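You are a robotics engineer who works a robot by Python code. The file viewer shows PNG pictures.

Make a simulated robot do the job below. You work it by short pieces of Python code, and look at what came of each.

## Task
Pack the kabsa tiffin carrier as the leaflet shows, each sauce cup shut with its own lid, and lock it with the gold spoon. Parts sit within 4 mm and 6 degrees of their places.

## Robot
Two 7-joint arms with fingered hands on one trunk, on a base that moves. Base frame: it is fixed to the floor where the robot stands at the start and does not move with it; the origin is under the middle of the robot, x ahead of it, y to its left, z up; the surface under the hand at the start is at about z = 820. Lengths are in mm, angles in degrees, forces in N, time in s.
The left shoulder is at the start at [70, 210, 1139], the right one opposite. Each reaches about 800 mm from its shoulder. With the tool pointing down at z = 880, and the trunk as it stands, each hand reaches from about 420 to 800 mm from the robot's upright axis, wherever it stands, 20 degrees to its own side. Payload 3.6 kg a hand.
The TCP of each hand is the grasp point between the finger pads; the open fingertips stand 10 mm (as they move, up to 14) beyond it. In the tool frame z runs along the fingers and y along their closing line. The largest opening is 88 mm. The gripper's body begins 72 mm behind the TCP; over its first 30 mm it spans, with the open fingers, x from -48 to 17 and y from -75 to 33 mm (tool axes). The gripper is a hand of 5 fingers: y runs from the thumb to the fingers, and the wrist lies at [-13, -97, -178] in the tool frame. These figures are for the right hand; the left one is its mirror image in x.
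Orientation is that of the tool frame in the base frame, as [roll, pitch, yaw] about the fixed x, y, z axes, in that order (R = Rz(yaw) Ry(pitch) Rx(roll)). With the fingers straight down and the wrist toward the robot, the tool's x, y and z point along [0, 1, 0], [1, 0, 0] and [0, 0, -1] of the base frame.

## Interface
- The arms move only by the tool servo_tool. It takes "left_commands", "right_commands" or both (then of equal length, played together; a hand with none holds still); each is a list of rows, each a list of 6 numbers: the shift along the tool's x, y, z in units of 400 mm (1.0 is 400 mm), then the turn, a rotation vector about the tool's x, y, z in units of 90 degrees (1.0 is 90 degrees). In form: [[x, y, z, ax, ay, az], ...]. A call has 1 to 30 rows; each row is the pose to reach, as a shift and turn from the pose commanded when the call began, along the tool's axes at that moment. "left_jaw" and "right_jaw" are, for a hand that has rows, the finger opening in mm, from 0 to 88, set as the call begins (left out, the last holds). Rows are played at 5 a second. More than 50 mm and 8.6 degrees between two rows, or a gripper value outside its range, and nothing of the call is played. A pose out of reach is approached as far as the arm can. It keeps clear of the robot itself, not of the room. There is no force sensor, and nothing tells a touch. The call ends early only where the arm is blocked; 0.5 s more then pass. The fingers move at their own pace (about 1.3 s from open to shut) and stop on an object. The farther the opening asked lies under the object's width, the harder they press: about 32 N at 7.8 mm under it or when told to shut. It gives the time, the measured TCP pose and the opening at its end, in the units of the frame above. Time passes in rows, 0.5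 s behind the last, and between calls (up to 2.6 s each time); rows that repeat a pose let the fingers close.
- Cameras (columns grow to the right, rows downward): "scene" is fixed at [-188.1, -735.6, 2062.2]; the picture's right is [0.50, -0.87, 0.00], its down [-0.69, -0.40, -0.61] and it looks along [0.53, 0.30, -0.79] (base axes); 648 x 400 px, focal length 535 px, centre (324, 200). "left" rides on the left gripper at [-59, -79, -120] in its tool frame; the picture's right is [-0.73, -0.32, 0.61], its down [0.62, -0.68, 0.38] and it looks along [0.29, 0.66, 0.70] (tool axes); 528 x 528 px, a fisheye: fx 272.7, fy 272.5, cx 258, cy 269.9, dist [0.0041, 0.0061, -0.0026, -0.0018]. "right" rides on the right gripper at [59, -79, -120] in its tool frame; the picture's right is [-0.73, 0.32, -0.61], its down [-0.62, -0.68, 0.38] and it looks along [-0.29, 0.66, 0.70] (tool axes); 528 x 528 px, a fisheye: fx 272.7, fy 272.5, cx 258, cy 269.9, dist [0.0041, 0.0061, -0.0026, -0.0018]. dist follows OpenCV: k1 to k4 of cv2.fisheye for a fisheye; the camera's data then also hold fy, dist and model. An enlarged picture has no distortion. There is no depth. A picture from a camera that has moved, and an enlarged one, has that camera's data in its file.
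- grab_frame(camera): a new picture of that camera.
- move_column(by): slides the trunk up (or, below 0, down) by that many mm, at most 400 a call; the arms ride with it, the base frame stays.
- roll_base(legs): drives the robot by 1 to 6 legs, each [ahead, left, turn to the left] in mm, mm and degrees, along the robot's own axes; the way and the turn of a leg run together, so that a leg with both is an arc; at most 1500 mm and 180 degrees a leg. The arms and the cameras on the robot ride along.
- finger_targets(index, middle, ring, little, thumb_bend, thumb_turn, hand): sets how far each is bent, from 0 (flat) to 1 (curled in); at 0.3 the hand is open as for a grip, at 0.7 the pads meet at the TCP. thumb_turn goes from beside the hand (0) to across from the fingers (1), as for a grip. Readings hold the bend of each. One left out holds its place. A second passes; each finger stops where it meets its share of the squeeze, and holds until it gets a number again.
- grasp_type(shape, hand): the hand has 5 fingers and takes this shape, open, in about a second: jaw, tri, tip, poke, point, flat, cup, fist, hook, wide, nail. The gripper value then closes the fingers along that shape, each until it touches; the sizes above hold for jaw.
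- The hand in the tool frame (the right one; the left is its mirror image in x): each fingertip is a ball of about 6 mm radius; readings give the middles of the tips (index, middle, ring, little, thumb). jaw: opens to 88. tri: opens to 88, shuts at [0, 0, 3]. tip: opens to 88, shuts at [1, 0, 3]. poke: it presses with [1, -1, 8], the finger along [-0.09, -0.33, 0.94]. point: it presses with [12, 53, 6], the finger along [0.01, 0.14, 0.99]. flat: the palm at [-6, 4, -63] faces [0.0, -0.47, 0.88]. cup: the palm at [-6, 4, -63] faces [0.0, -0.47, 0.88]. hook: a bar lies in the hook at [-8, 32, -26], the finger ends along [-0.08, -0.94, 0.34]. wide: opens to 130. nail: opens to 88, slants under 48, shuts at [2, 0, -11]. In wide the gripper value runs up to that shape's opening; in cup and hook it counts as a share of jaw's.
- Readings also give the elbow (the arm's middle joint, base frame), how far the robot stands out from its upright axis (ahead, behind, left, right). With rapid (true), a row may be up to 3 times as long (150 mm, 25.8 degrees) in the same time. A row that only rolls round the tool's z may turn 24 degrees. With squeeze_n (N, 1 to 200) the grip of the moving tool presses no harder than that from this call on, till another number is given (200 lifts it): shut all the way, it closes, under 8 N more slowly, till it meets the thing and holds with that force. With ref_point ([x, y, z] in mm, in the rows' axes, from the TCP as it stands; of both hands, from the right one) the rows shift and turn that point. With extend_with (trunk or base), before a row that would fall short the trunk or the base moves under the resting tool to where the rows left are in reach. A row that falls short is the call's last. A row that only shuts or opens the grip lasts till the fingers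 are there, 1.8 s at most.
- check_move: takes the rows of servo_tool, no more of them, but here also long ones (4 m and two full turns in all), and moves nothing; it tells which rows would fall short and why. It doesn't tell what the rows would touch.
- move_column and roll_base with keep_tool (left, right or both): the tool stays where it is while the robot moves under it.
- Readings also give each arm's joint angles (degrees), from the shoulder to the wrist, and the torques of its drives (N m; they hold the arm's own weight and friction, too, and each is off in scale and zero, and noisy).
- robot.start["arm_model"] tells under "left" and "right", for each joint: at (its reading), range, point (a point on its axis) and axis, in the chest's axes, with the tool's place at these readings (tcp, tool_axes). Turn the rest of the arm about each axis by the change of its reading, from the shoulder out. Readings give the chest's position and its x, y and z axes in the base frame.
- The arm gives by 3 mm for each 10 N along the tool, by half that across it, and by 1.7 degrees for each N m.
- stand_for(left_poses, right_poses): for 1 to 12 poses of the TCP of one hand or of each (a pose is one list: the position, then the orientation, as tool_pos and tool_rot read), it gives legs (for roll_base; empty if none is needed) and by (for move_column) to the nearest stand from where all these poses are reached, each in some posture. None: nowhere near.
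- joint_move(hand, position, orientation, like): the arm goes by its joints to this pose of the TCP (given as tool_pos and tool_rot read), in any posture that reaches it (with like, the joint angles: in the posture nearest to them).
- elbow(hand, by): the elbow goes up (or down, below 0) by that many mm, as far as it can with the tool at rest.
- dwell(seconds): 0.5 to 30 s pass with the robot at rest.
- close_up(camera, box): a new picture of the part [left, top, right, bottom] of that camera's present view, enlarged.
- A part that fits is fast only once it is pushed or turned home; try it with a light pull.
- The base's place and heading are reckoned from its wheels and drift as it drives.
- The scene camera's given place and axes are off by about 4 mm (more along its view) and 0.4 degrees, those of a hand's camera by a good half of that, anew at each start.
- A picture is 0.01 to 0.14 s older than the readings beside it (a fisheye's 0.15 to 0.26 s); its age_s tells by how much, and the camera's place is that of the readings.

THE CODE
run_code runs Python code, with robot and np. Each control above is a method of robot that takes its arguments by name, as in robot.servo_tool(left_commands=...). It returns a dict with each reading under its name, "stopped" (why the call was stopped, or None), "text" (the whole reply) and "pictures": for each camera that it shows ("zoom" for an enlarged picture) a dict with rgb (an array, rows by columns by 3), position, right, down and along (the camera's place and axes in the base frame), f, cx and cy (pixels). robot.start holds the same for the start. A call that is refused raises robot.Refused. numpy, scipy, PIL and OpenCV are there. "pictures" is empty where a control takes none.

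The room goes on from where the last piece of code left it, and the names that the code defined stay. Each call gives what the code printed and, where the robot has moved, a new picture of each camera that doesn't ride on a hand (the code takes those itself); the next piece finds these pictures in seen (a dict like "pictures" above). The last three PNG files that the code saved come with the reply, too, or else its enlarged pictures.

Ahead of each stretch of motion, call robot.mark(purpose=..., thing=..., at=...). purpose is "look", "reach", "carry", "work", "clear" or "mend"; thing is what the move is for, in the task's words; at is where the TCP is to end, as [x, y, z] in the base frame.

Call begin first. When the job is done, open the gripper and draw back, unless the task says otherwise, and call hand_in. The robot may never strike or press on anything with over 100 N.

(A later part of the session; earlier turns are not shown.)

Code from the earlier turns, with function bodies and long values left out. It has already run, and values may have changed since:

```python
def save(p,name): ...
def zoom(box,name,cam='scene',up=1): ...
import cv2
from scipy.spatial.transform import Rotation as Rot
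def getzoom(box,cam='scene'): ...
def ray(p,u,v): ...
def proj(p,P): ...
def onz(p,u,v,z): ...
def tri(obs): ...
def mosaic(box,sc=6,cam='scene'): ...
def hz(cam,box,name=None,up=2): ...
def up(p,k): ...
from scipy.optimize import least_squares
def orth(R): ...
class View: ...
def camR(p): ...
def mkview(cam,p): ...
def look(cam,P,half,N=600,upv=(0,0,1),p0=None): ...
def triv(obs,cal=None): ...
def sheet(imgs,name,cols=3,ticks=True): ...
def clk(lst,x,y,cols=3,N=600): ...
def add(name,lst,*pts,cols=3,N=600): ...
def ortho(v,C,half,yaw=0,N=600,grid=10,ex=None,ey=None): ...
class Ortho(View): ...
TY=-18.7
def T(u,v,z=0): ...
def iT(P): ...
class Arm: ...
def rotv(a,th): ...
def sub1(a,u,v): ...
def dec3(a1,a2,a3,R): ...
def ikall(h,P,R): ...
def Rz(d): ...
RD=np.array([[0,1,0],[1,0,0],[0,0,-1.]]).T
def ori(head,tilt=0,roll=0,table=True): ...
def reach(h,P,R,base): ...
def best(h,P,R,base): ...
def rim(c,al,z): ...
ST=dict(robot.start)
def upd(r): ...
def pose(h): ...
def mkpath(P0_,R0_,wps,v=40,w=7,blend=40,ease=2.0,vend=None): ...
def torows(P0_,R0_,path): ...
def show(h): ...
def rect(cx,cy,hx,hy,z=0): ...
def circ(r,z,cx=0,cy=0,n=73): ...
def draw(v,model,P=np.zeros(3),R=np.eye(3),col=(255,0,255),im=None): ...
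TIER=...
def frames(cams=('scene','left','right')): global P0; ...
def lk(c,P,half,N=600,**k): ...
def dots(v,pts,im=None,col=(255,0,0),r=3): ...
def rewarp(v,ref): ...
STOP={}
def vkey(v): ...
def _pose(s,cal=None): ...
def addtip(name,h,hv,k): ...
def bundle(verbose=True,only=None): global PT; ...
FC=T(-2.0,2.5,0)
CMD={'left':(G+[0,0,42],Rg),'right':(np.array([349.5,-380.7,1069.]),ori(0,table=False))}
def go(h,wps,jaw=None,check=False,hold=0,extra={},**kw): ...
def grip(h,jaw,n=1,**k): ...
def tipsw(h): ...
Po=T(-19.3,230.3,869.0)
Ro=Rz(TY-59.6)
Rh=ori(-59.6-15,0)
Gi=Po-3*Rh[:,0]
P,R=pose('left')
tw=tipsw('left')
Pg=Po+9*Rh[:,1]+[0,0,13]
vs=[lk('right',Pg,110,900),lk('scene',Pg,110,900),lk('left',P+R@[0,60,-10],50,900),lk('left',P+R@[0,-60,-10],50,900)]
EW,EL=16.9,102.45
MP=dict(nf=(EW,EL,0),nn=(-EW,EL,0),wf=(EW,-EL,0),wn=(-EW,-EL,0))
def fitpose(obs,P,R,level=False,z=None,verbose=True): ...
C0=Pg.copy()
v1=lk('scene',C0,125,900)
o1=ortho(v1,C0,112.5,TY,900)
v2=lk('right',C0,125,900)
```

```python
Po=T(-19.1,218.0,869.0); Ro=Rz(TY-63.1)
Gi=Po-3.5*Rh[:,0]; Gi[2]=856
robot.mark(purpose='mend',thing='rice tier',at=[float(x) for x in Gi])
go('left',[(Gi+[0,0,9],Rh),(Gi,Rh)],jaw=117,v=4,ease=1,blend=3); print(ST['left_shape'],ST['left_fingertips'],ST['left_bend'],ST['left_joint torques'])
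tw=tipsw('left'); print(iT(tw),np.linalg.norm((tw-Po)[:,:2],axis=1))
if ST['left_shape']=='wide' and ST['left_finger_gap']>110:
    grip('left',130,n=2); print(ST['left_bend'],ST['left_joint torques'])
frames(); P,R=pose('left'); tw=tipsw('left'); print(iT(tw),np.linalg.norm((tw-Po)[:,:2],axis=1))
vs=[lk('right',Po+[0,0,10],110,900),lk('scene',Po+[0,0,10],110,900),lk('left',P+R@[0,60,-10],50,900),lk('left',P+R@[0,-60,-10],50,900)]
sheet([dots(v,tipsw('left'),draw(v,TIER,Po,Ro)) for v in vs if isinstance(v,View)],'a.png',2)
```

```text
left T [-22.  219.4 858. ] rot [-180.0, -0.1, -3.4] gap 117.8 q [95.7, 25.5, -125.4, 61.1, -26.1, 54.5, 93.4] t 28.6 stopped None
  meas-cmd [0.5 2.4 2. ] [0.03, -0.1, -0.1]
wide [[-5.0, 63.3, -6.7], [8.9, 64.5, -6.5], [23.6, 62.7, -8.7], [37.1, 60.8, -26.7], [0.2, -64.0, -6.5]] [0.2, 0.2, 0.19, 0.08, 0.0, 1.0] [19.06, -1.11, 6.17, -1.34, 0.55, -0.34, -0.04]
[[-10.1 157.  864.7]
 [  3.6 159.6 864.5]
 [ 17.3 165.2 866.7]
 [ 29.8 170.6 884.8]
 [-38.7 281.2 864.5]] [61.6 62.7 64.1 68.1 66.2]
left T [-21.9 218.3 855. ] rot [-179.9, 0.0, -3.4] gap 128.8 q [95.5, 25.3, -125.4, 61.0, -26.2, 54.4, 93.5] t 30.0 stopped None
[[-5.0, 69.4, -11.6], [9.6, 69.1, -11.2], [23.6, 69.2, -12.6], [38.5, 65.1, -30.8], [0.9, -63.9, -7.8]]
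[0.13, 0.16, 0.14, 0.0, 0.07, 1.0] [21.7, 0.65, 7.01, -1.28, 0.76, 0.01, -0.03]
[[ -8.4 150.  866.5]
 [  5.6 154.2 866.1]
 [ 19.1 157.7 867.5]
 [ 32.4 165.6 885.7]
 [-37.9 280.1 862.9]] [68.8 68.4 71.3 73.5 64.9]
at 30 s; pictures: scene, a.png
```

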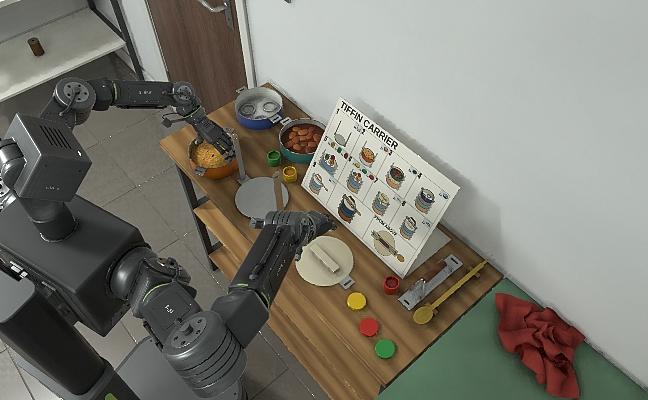

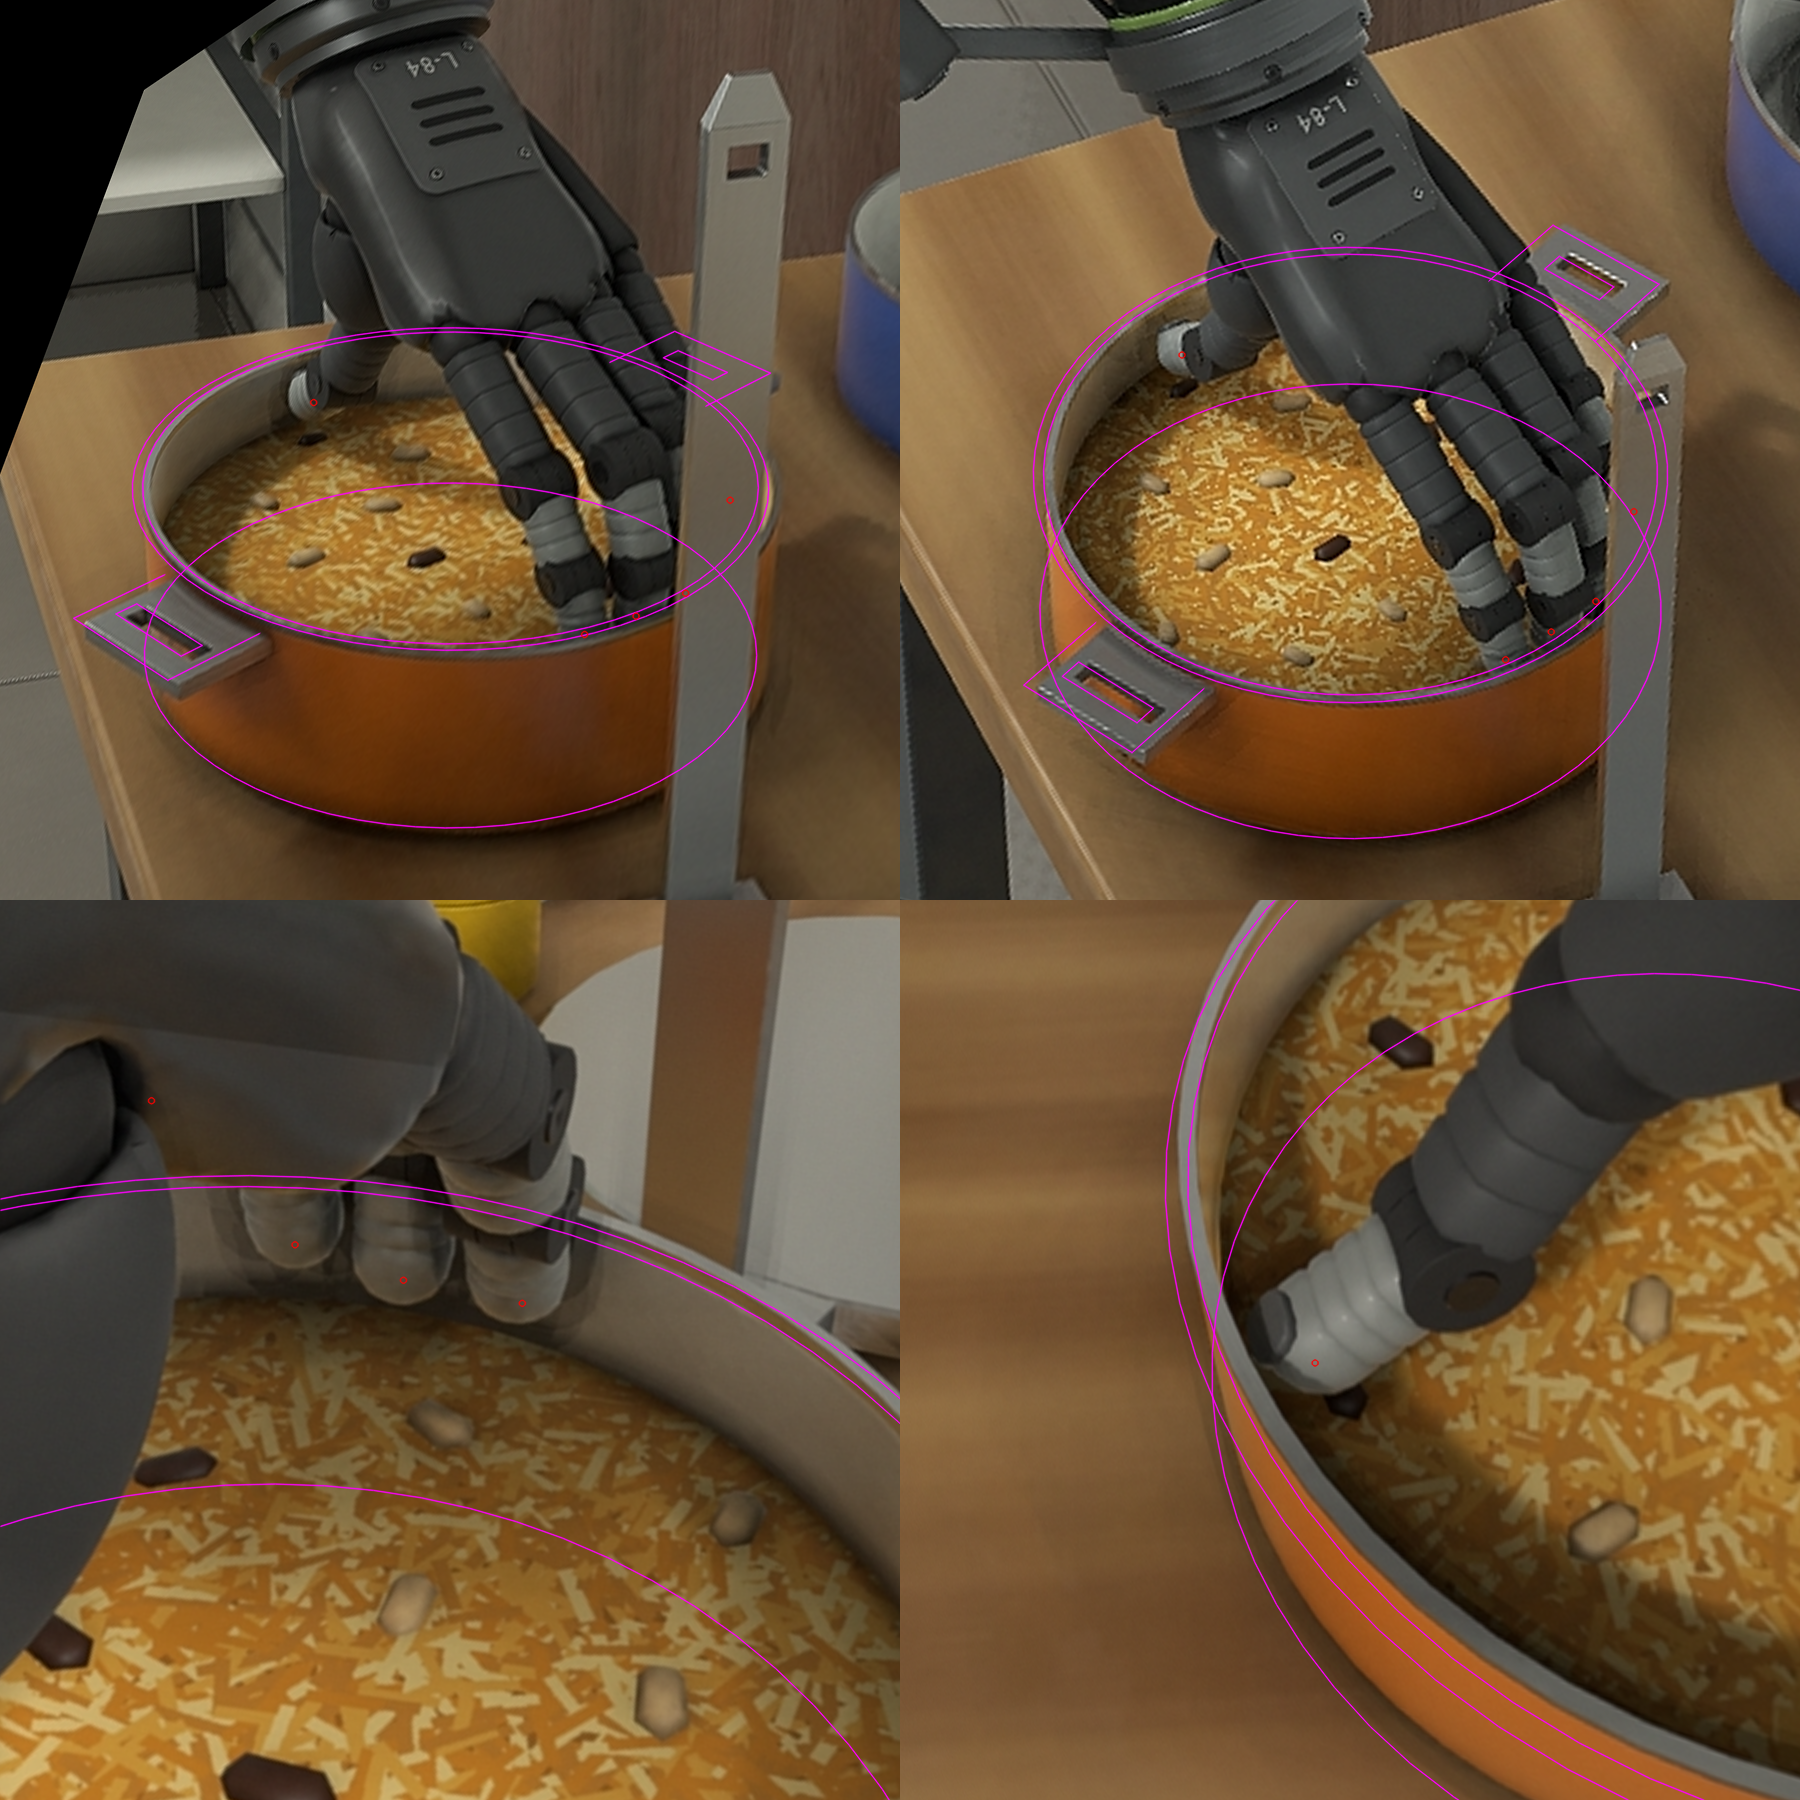

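```python
robot.mark(purpose='carry',thing='rice tier',at=[float(x) for x in FC+[0,0,862]])
go('left',[(Gi+[0,0,12],Rh)],v=5,ease=1,hold=1); print(ST['left_fingertips'],ST['left_bend'],ST['left_joint torques'])
frames(); P,R=pose('left'); tw=tipsw('left')
Pg=Po+3*Rh[:,0]+1.5*Rh[:,1]+[0,0,12]
vs=[lk('right',Pg,110,900),lk('scene',Pg,110,900),lk('left',P+R@[0,60,-10],50,900),lk('left',P+R@[0,-60,-10],50,900)]
sheet([dots(v,tipsw('left'),draw(v,TIER,Pg,Ro)) for v in vs if isinstance(v,View)],'a.png',2)
```

```text
left T [-21.5 218.  866.9] rot [-179.9, 0.0, -3.4] gap 128.1 q [97.1, 25.9, -125.5, 62.4, -26.3, 54.8, 94.6] t 31.7 stopped None
  meas-cmd [ 0.9  0.9 -1.1] [0.1, 0.03, -0.1]
[[-3.9, 69.3, -11.8], [9.5, 70.0, -10.8], [23.6, 69.2, -12.6], [38.5, 65.1, -30.8], [8.1, -64.7, -10.3]] [0.14, 0.16, 0.14, 0.0, 0.1, 1.0] [23.4, -0.55, 7.78, -1.77, 0.96, -0.03, 0.01]
at 32 s; pictures: scene, a.png
```

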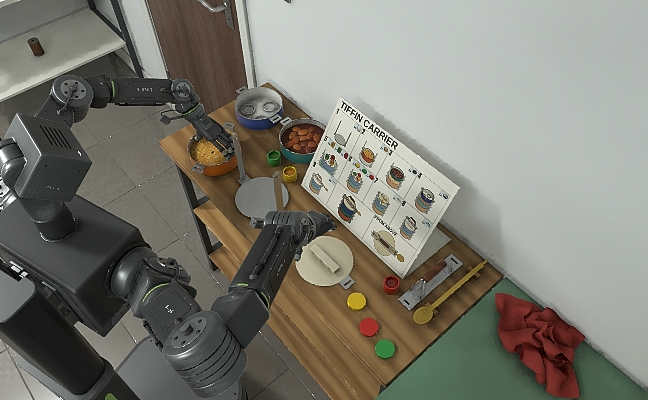

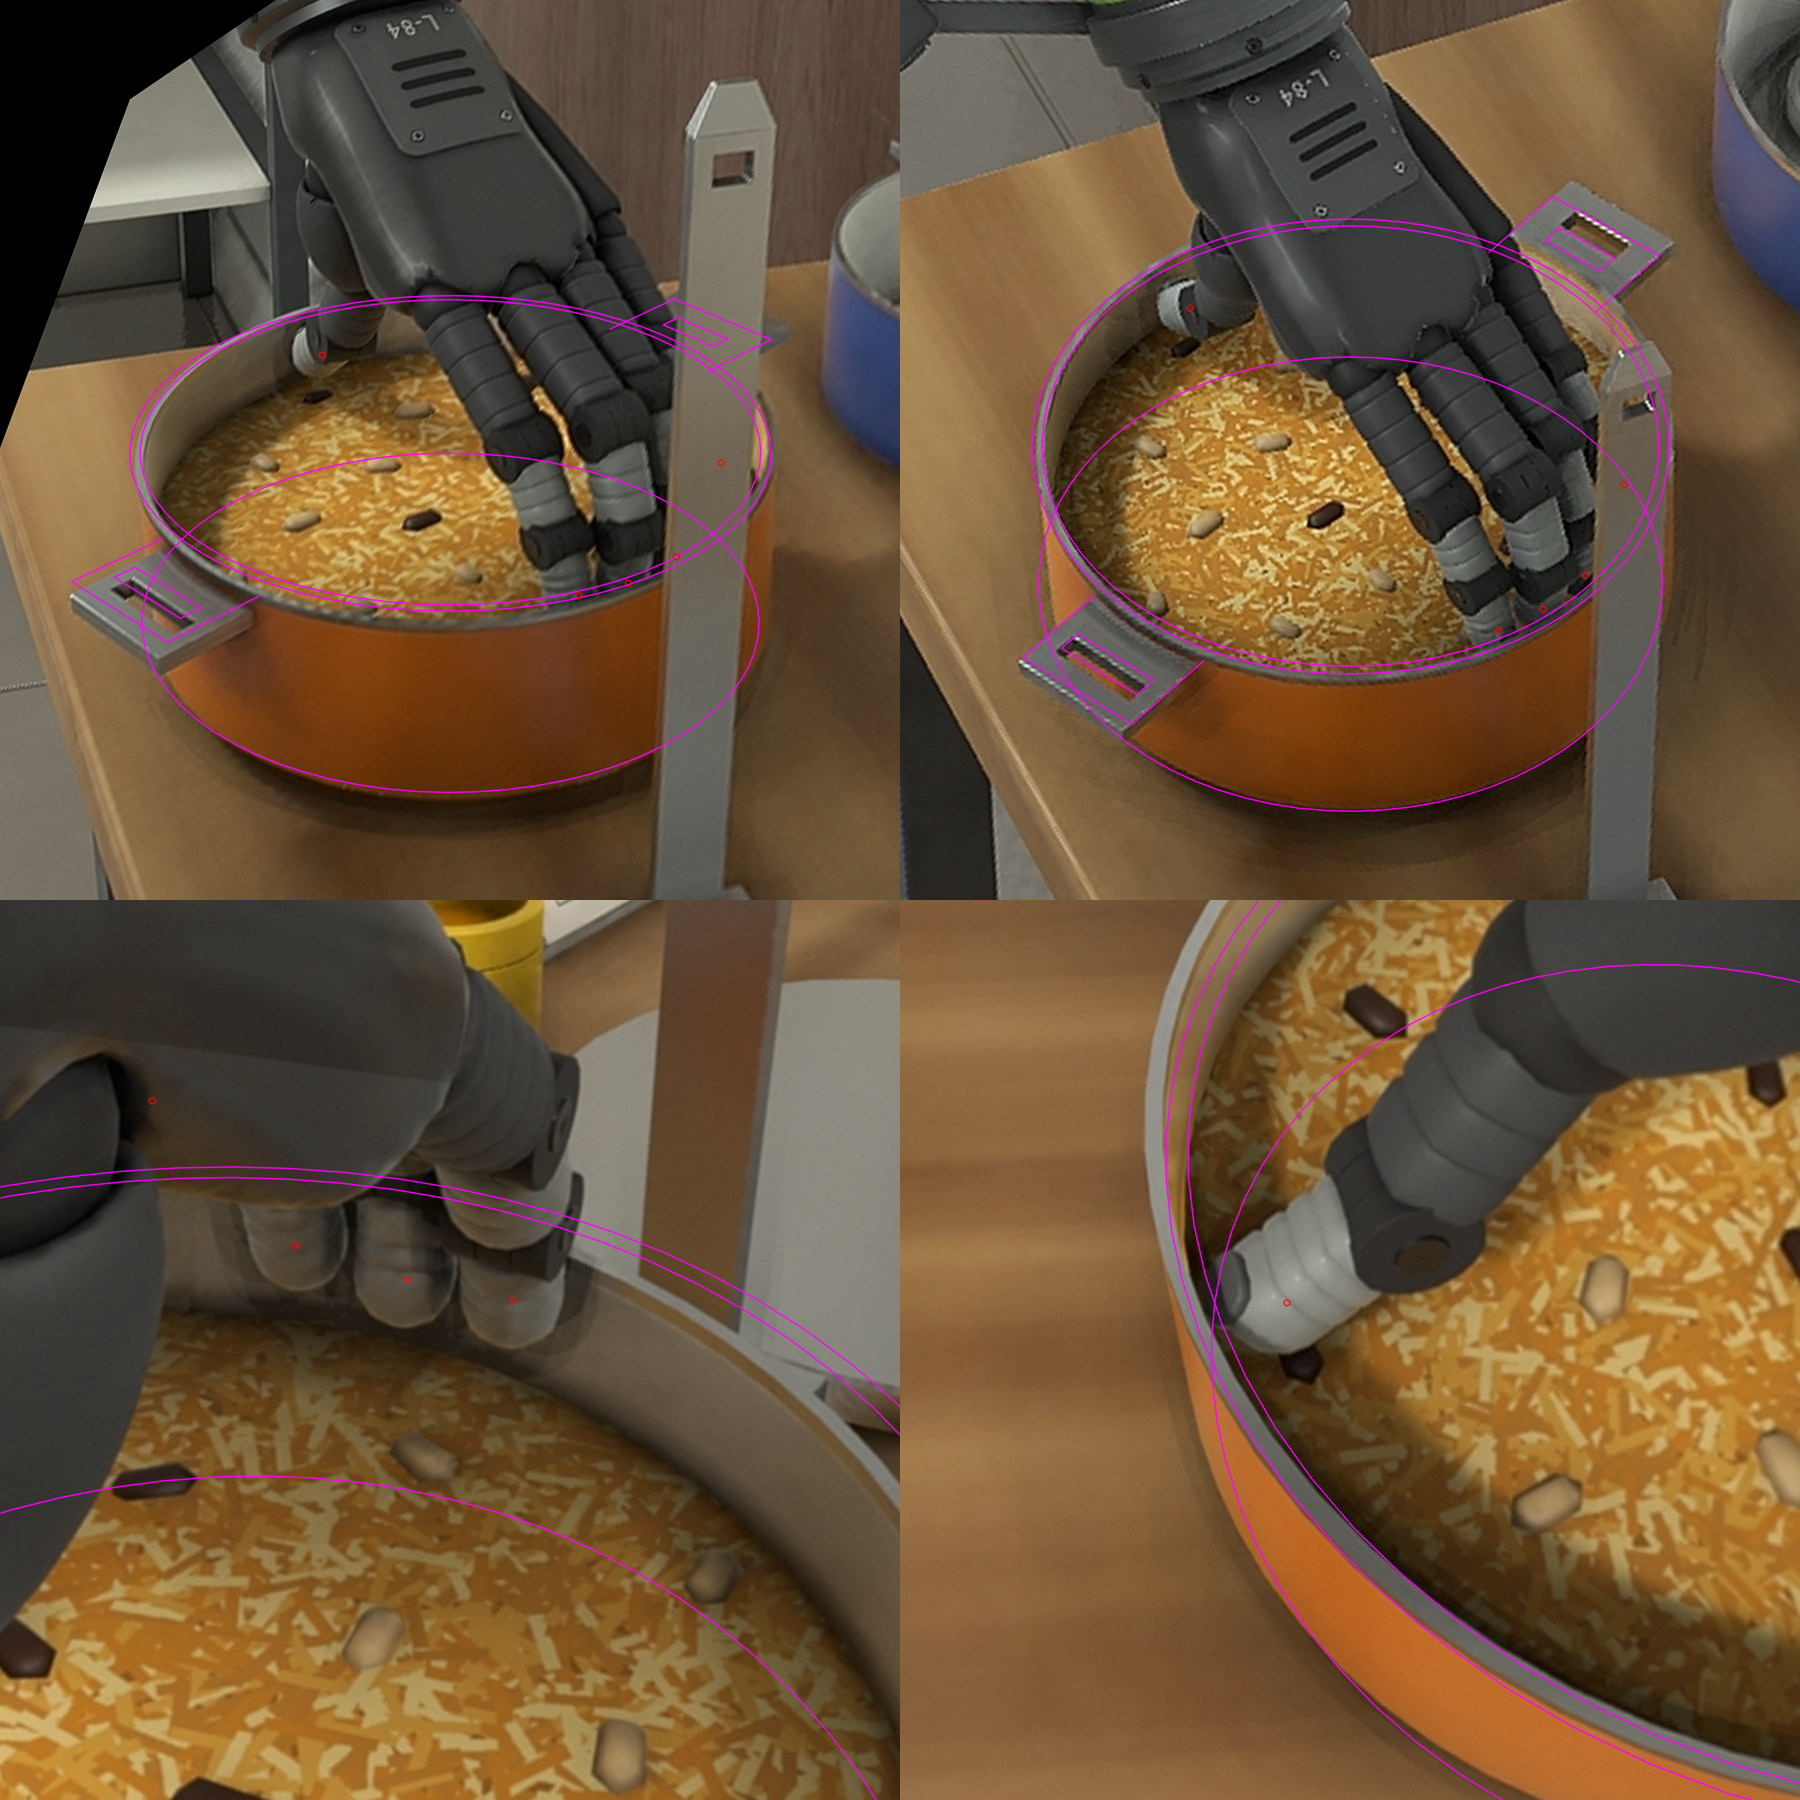

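```python
old=vs
r=upd(robot.dwell(seconds=2)); show('left'); print(ST['left_fingertips'],ST['left_bend'],ST['left_joint torques'])
frames()
vs=[lk('right',Pg,110,900),lk('scene',Pg,110,900),lk('left',P+R@[0,60,-10],50,900),lk('left',P+R@[0,-60,-10],50,900)]
def ana(a,b):
    g=lambda i:cv2.cvtColor(i,cv2.COLOR_RGB2GRAY); A=g(a.img); B=g(rewarp(b,a)); return np.dstack([A,B,B])
sheet([ana(a,b) for a,b in zip(old,vs)],'a.png',2)
```

```text
left T [-21.6 218.  866.8] rot [-179.9, 0.0, -3.4] gap 127.7 q [97.1, 25.9, -125.5, 62.3, -26.3, 54.8, 94.6] t 33.7 stopped None
[[-5.2, 69.7, -12.1], [9.3, 71.0, -10.4], [22.8, 71.6, -13.4], [38.5, 65.1, -30.8], [8.9, -63.2, -9.5]] [0.13, 0.15, 0.12, 0.0, 0.14, 1.0] [23.17, 0.01, 8.15, -1.79, 0.83, -0.09, -0.02]
at 34 s; pictures: scene, a.png
```

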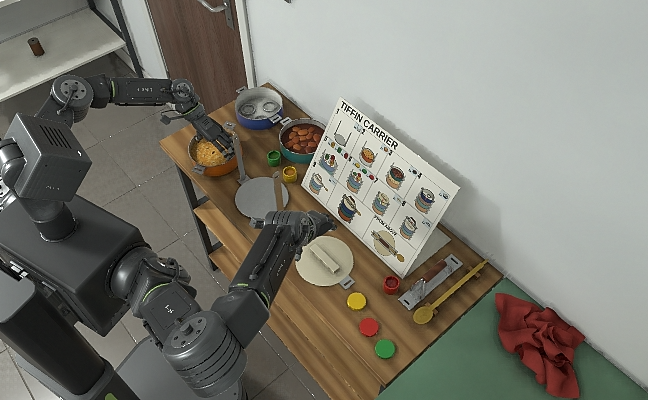

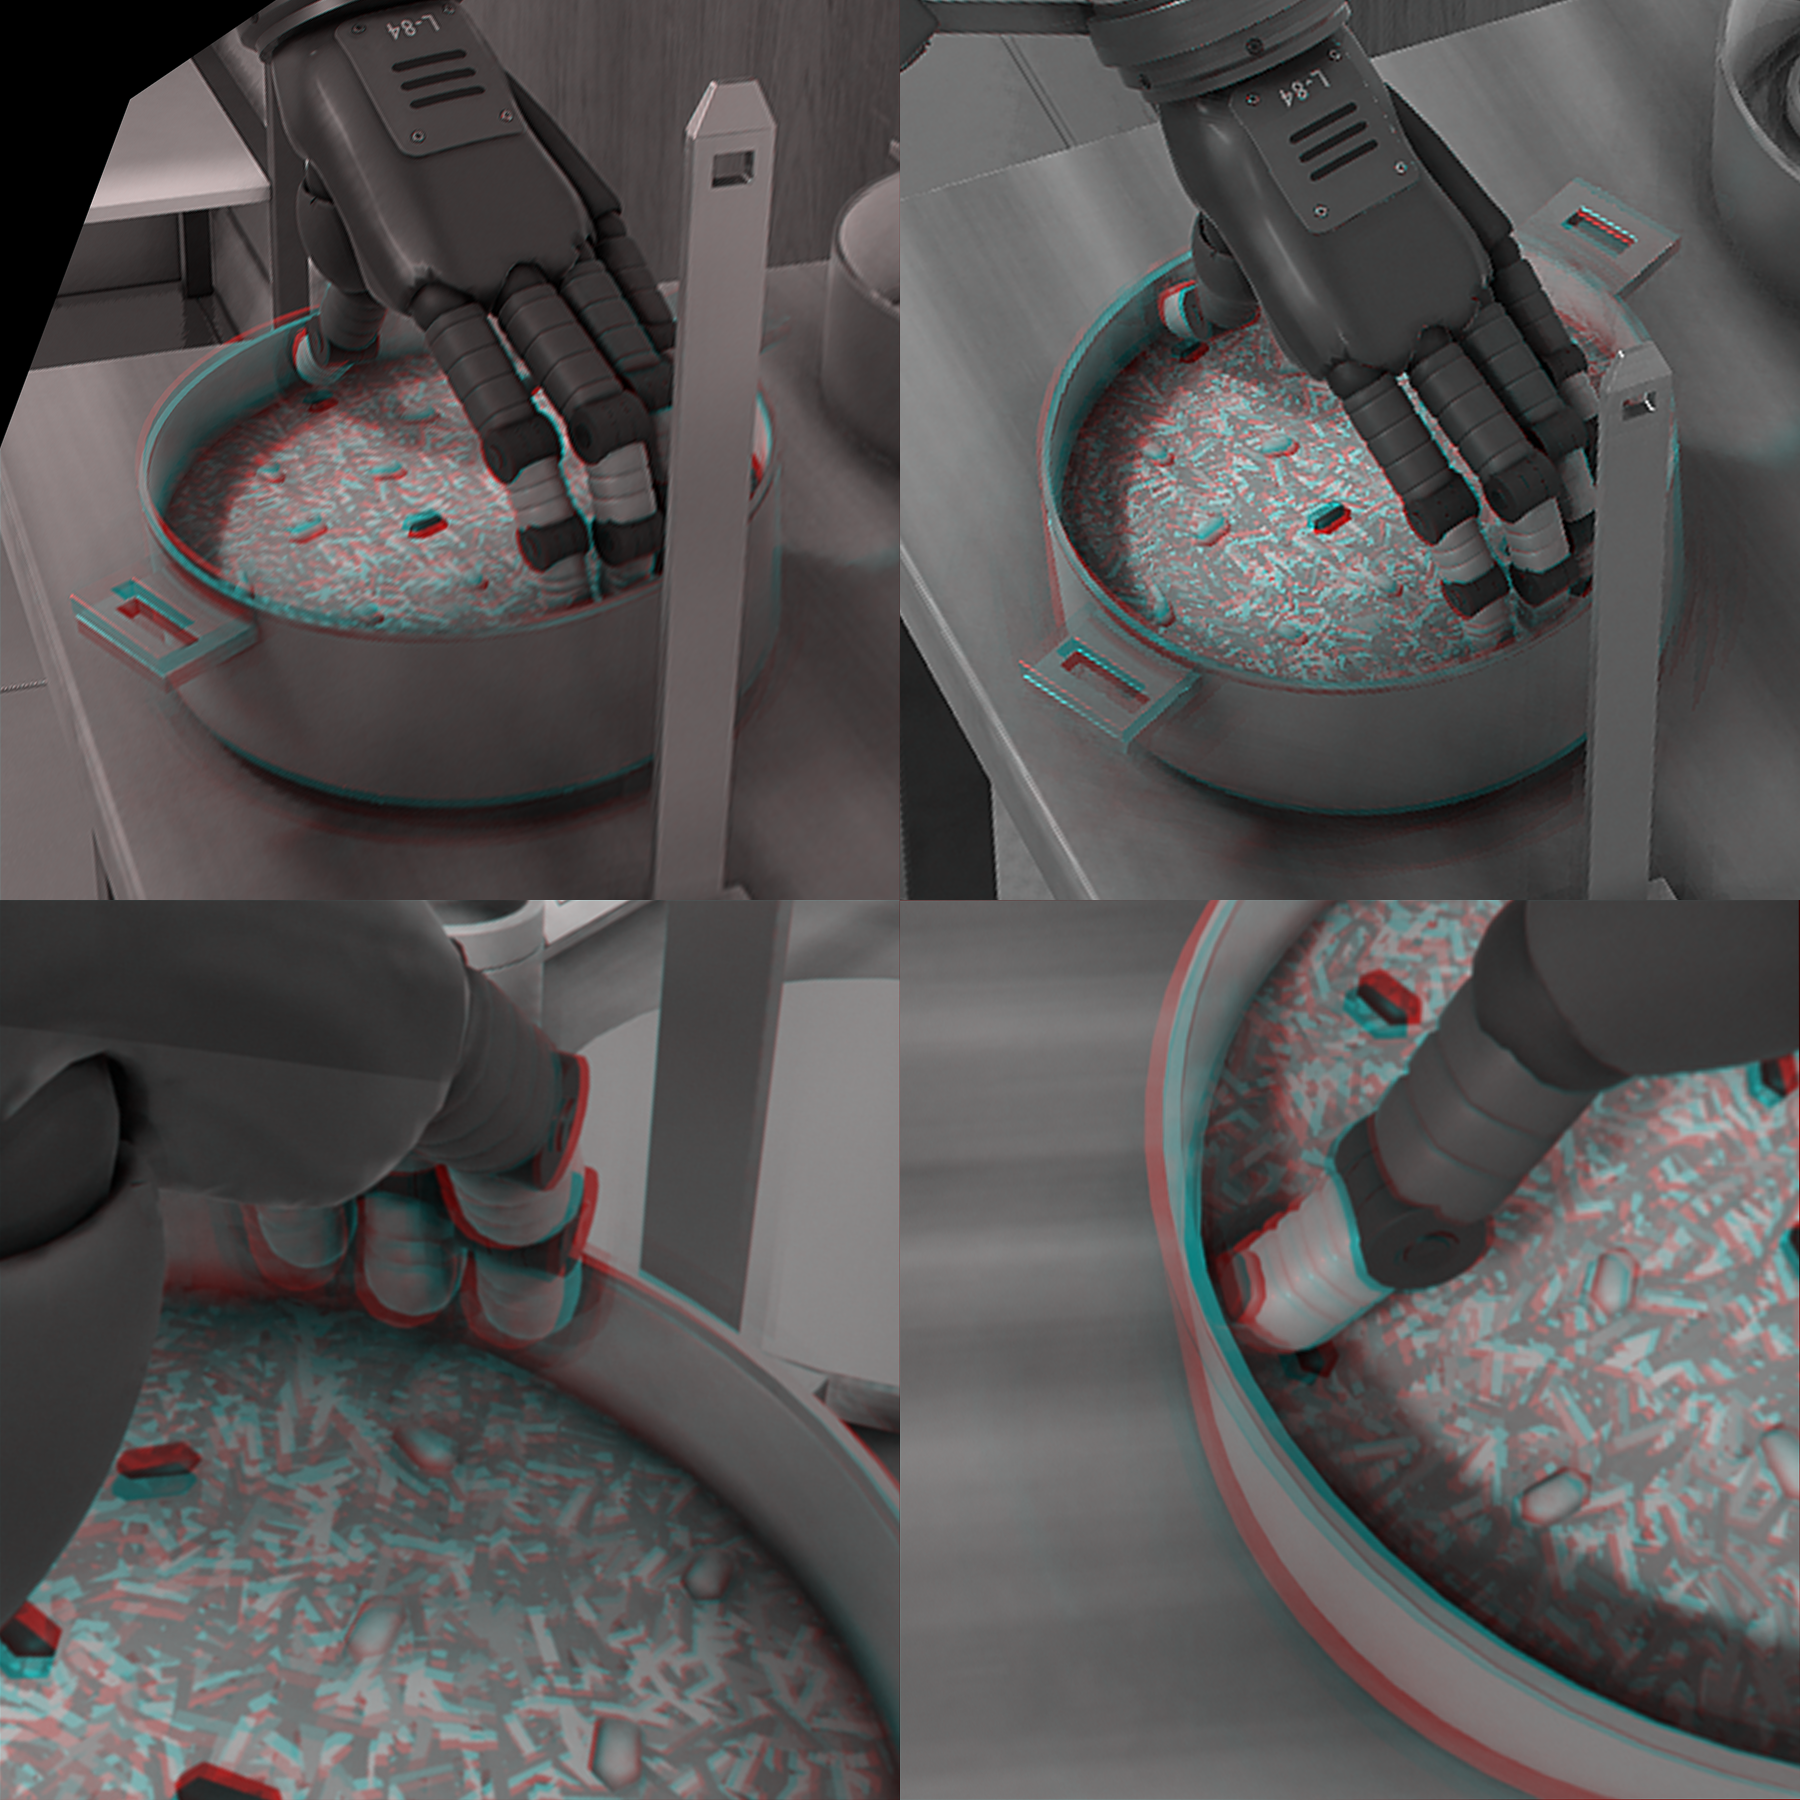

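```python
old=vs
for i in range(3):
    r=upd(robot.dwell(seconds=2)); print(ST['left_finger_gap'],ST['left_fingertips'],ST['left_bend'],ST['left_joint torques'])
frames()
vs=[lk('right',Pg,110,900),lk('scene',Pg,110,900),lk('left',P+R@[0,60,-10],50,900),lk('left',P+R@[0,-60,-10],50,900)]
sheet([ana(a,b) for a,b in zip(old,vs)],'a.png',2)
```

```text
128.1 [[-5.2, 69.7, -12.1], [9.4, 71.4, -11.5], [22.8, 71.6, -13.4], [38.5, 65.1, -30.8], [8.9, -63.2, -9.5]] [0.13, 0.15, 0.12, 0.0, 0.14, 1.0] [23.54, -0.14, 8.18, -1.7, 0.91, -0.05, -0.07]
127.7 [[-5.2, 69.7, -12.1], [9.4, 71.9, -11.6], [22.8, 71.6, -13.4], [38.5, 65.1, -30.8], [9.8, -63.4, -9.3]] [0.13, 0.15, 0.12, 0.0, 0.14, 1.0] [23.29, 0.34, 8.53, -1.34, 0.91, -0.15, -0.01]
128.1 [[-5.2, 69.7, -12.1], [10.2, 71.7, -11.2], [22.8, 71.6, -13.4], [38.5, 65.1, -30.8], [9.8, -63.4, -9.3]] [0.13, 0.15, 0.12, 0.0, 0.14, 1.0] [23.51, 0.43, 8.25, -2.34, 0.84, -0.04, -0.07]
at 40 s; pictures: scene, a.png
```

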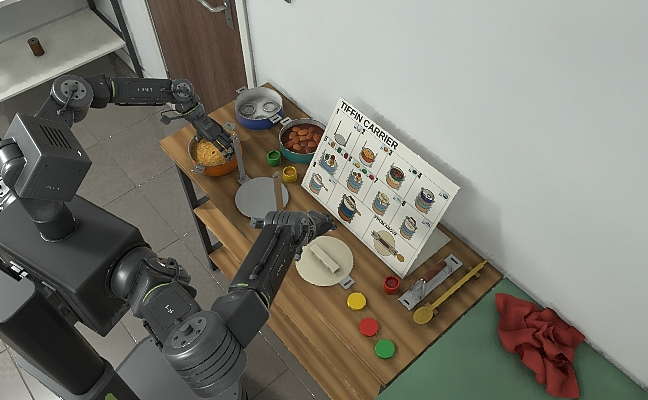

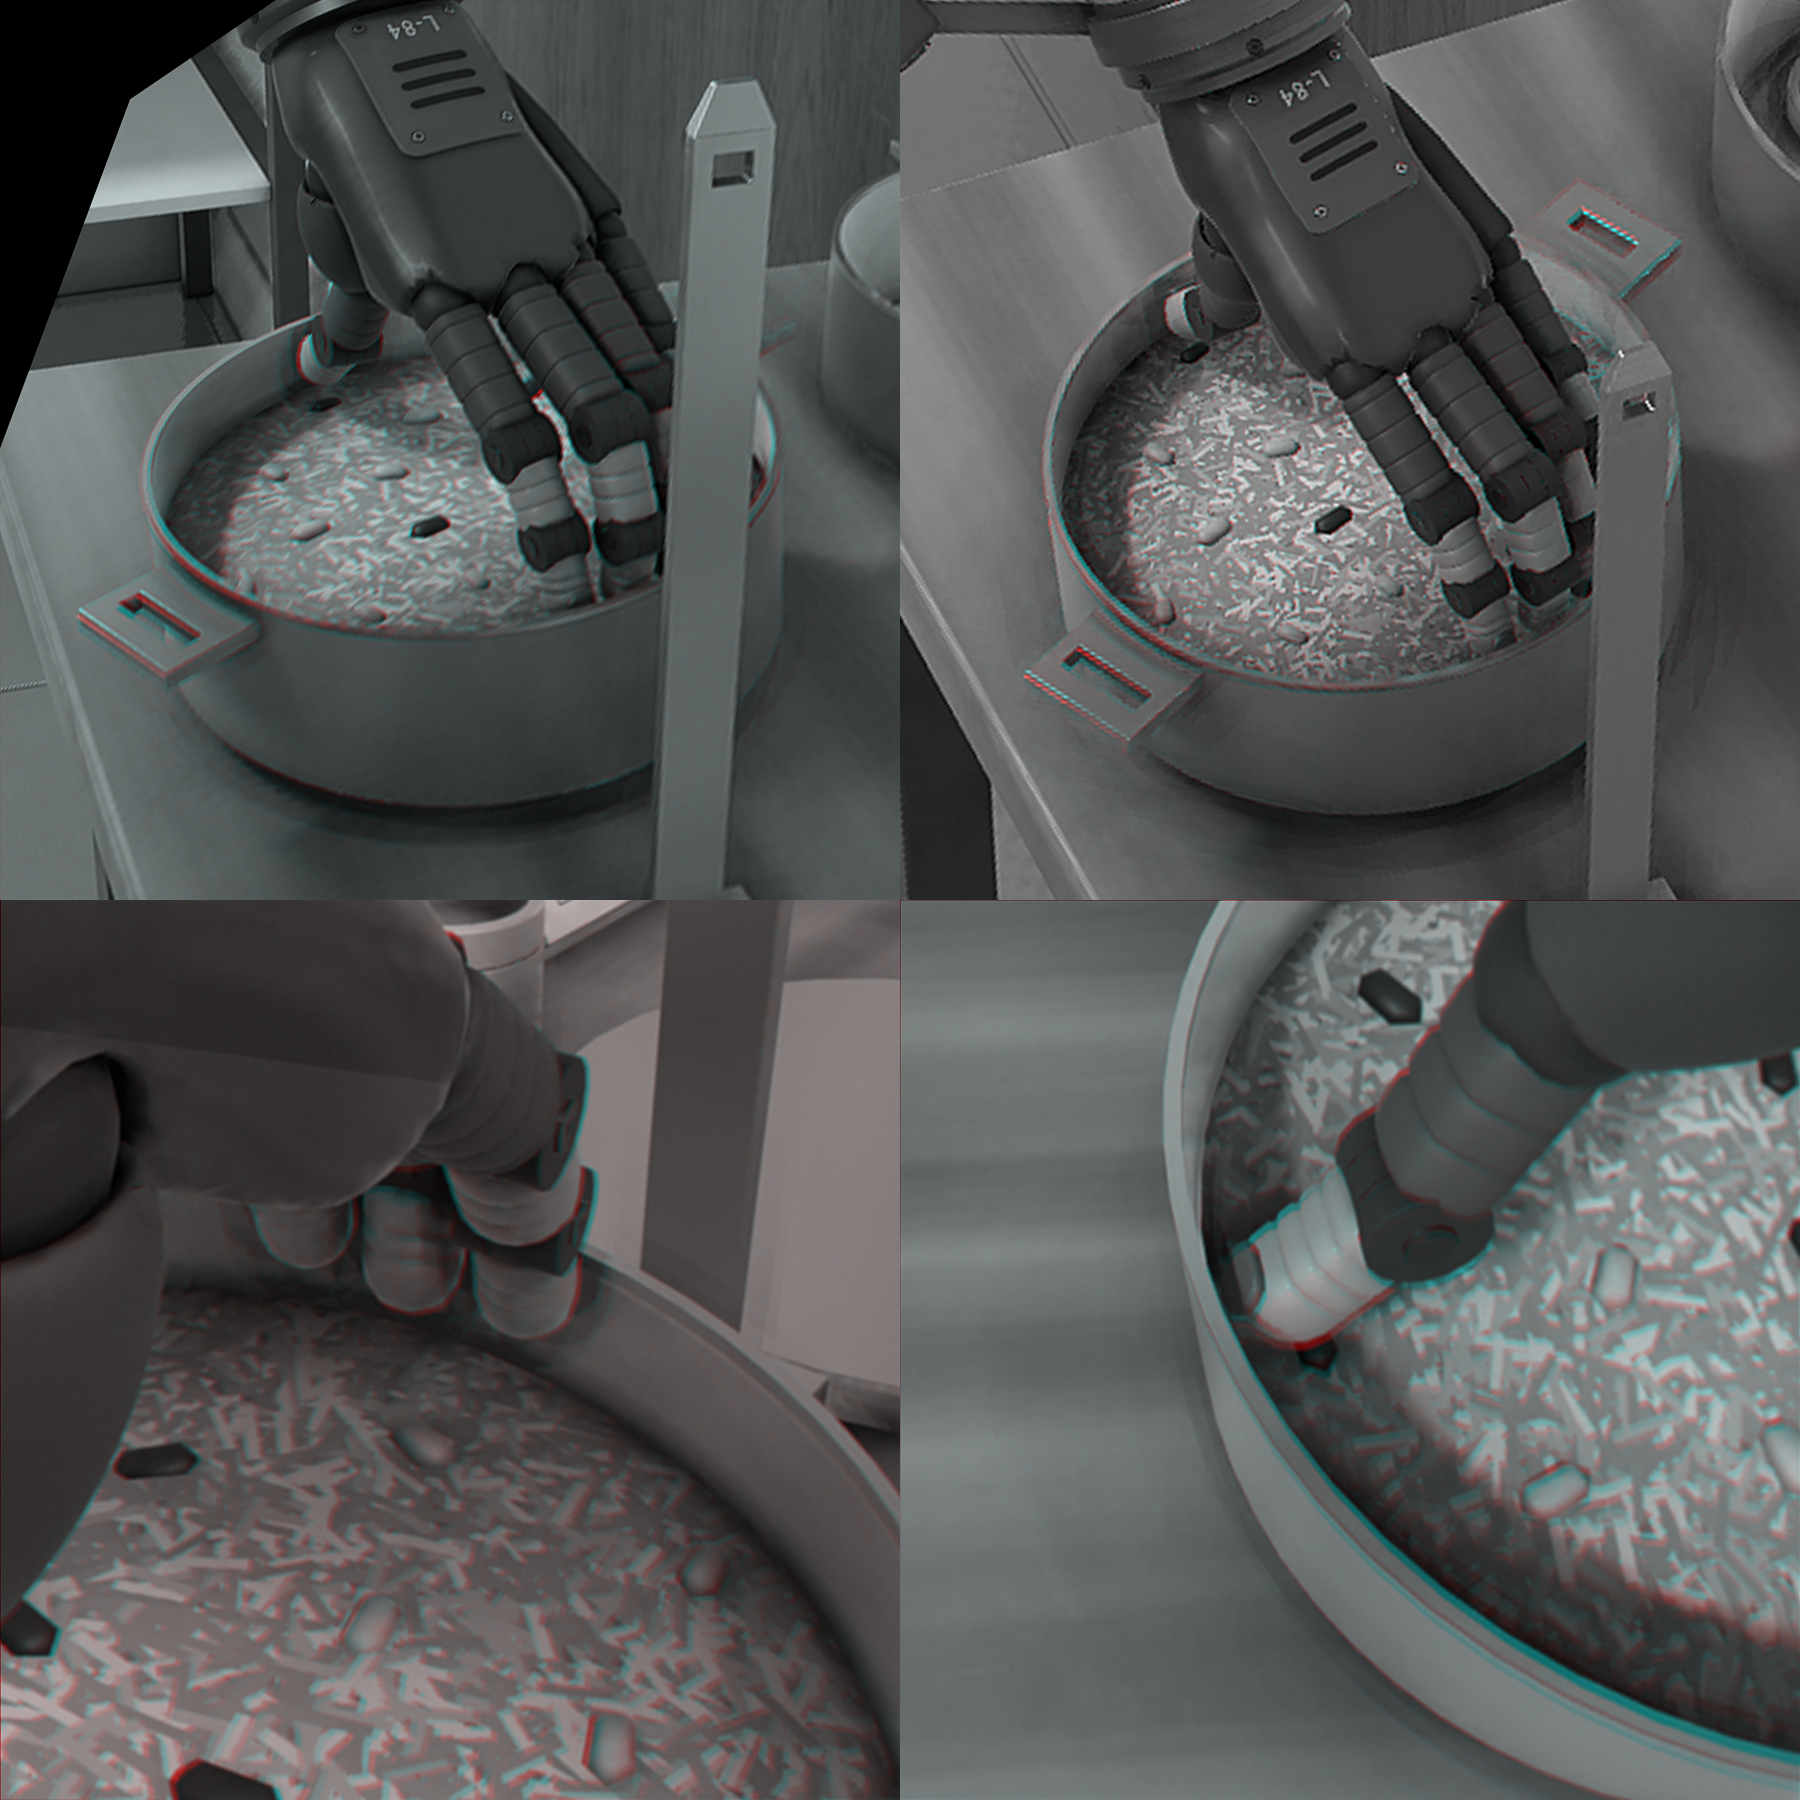

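```python
def ears(P,R,cams=('scene','right','left'),half=30,name='a.png',model=None,ov=False):
    L=[lk(c,P+R@[0,s*92,0],half) for s in(1,-1) for c in cams]
    sheet([(draw(v,model or TIER,P,R) if ov else v.img) if isinstance(v,View) else v for v in L],name,len(cams)); return L
Pg=Po+6*Rh[:,0]+3*Rh[:,1]+[0,0,12]
E=ears(Pg,Ro)
```

```text
at 40 s; pictures: a.png
```

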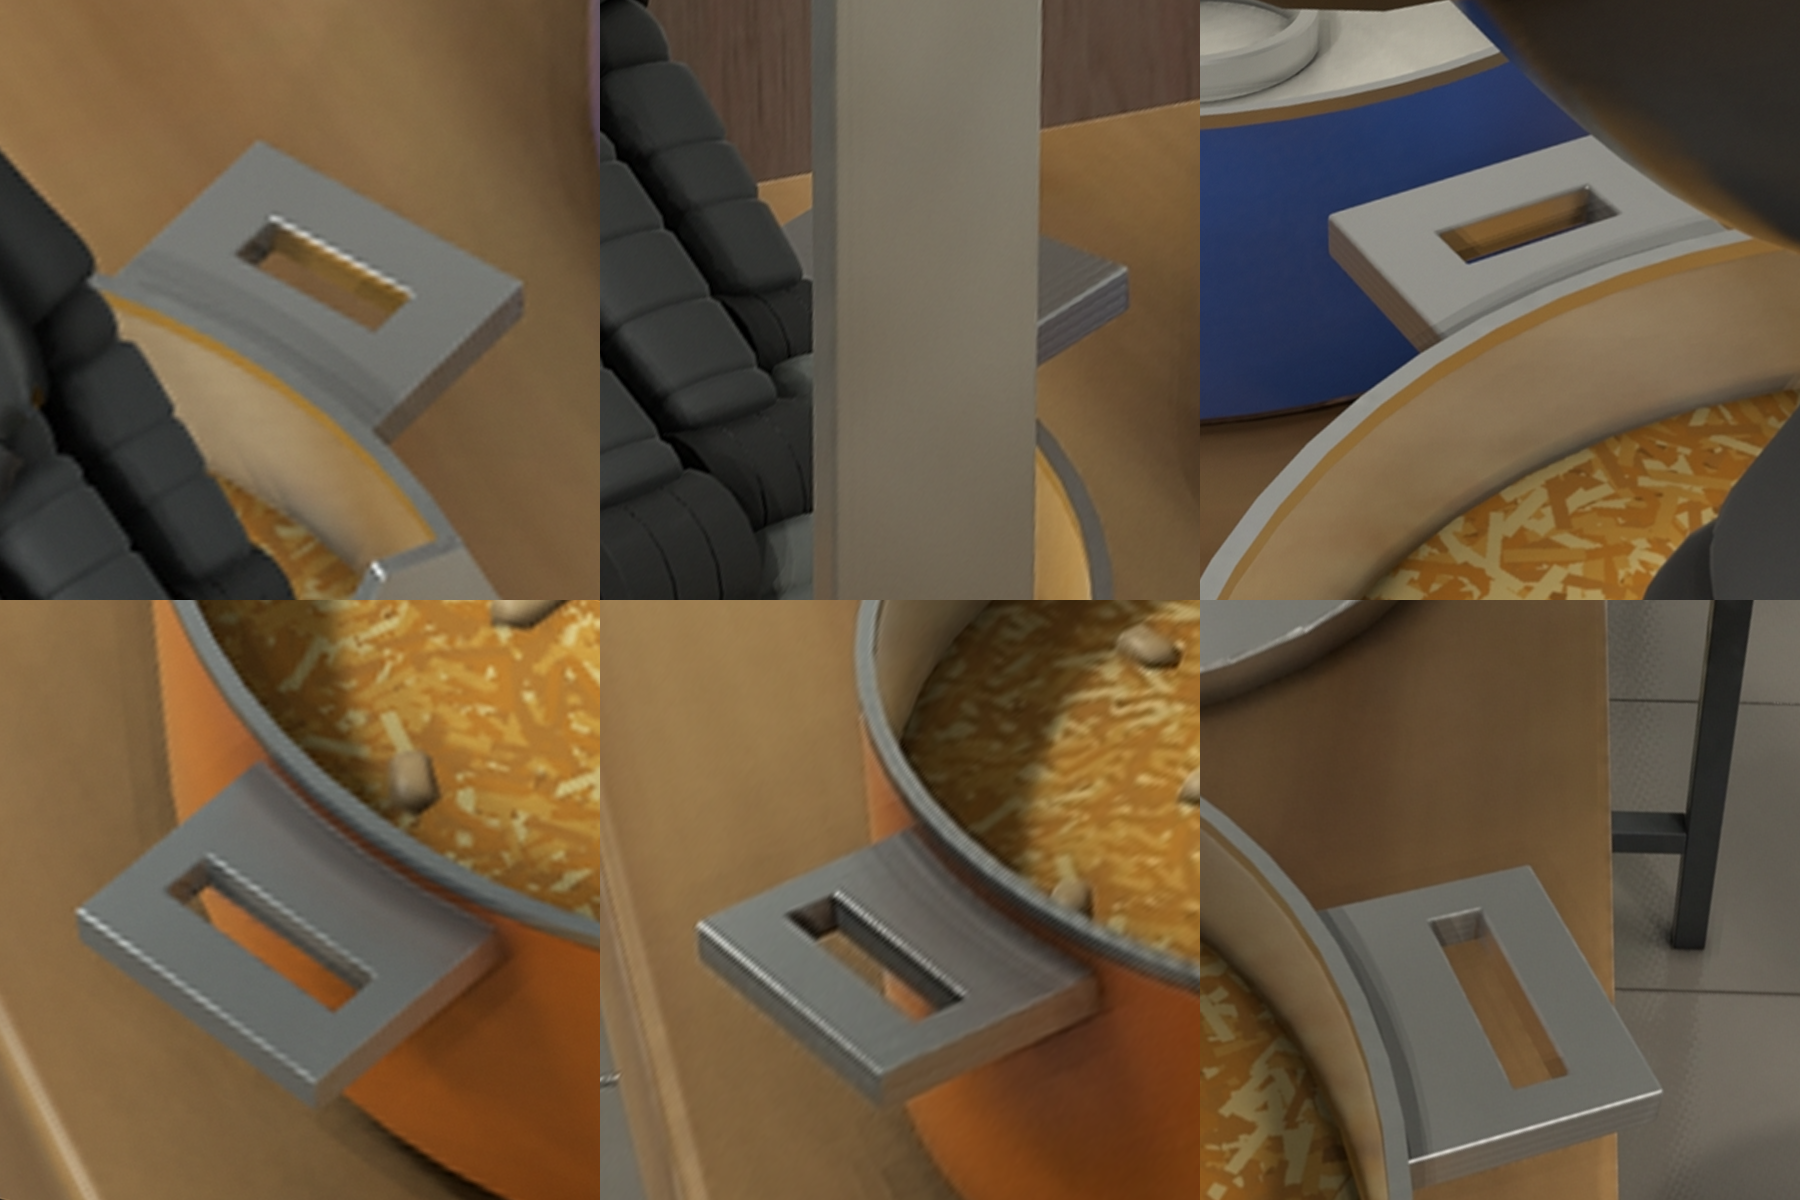

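```python
def fitpose(obs,P,R,lm=(),level=False,z=None,verbose=True,sig=0.25):
    "obs: [(model point,(view,u,v))]; lm: [(world point,(view,u,v))]; also solves the hand cameras' stop noise"
    keys=sorted({vkey(o[1][0]) for o in list(obs)+list(lm) if not isinstance(o[1][0],Ortho) and o[1][0].cam!='scene'})
    def un(x):
        p=P+x[:3]; w=x[3:6].copy()
        if level: w[:2]=0
        if z is not None: p[2]=z
        for i,k in enumerate(keys): STOP[k]=x[6+6*i:12+6*i].copy()
        return p,Rot.from_rotvec(np.radians(w)).as_matrix()@R
    def e(X,v,u,w): return list((v.proj(X).ravel()-[u,w])*(v.s if isinstance(v,Ortho) else np.linalg.norm(X-v.pos0)/v.f)/sig)
    def res(x):
        p,r=un(x); out=[]
        for m,o in obs: out+=e(p+r@np.array(MP[m] if isinstance(m,str) else m,float),*o)
        for m,o in lm: out+=e(PT[m] if isinstance(m,str) else np.array(m,float),*o)
        return np.r_[out,x[:6]*0.02,x[6:]/np.tile([.8,.8,.8,.1,.1,.1],len(keys))]
    s=least_squares(res,np.zeros(6+6*len(keys))); p,r=un(s.x); n=2*(len(obs)+len(lm))
    if verbose:
        sd=np.sqrt(np.diag(np.linalg.inv(s.jac.T@s.jac)))
        print('pose',iT(p),'roll,pitch,yaw',np.round(Rot.from_matrix(Rz(-TY)@r).as_euler('xyz',degrees=True),2).tolist(),'sd',np.round(sd[:6],2).tolist(),'\n res',np.round(s.fun[:n]*sig,1).tolist(),[(k[0],np.round(STOP[k],2).tolist()) for k in keys])
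    return p,r
def O(lst,cols=3,N=600,**kw):
    return [(k,clk(lst,x,y,cols,N)) for k,pts in kw.items() for x,y in pts]
Pg,Rg_=fitpose(O(E,nf=[(523,283),(1128,266)],nn=[(259,140),(1329,216)],wn=[(77,909),(697,925),(1662,1092)],wf=[(316,1086),(879,1076),(1529,866)]),Pg,Ro)
def tool_for(h,Pobj,Robj,Pt,Rt):
    "tool command that takes the held thing from (Pobj,Robj) to (Pt,Rt)"
    P,R=CMD[h]; D=Rt@Robj.T; return Pt+D@(P-Pobj),D@R
R0_=Rz(TY+0.0)
Pa,Ra=tool_for('left',Pg,Rg_,FC+[0,0,1085],R0_); Pb,Rb=tool_for('left',Pg,Rg_,FC+[0,0,1036],R0_); Pc,Rc=tool_for('left',Pg,Rg_,FC+[0,0,877],R0_)
print(iT(Pa),Rot.from_matrix(Rz(-TY)@Ra@RD.T).as_euler('xyz',degrees=True))
Pn,Rn=CMD['left']
Rm=Rot.from_rotvec(0.6*Rot.from_matrix(Ra@Rn.T).as_rotvec()).as_matrix()@Rn
wps=[(Pn+[0,0,25],Rn),(np.r_[Pn[:2],Pa[2]],Rm),(Pa,Ra),(Pb,Rb)]
go('left',wps+[(Pc,Rc)],check=True,v=25,w=5,blend=[10,30,10,1])
```

```text
pose [-12.8 217.2 879.4] roll,pitch,yaw [4.86, -0.31, -65.77] sd [0.35, 0.39, 0.52, 0.4, 0.1, 0.08] 
 res [0.2, -0.0, -0.2, 0.1, 0.2, -0.2, -0.0, 0.1, -0.1, 0.2, 0.0, -0.1, 0.2, 0.0, -0.2, -0.1, 0.3, 0.0, -0.1, -0.1] [('left', [1.42, -0.61, -0.35, 0.03, 0.07, -0.05]), ('right', [-0.18, -0.62, 0.48, 0.04, -0.01, -0.02])]
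[  -5.9   -7.3 1074.4] [-4.8 -0.4 -8.8]
29 rows: left hand would fall short: row 16, 17, 18, 19, 20, 21, 22, 23, 24, 25, 26, 27, 28, 29 (row 16: joint 3, 7 at its end (1 is at the shoulder); short by 13.0 mm and 2.0 degrees; another posture of the arm reaches the last pose; with extend_with the robot looks for a place from which the rows are in reach)
at 40 s; pictures: scene
```

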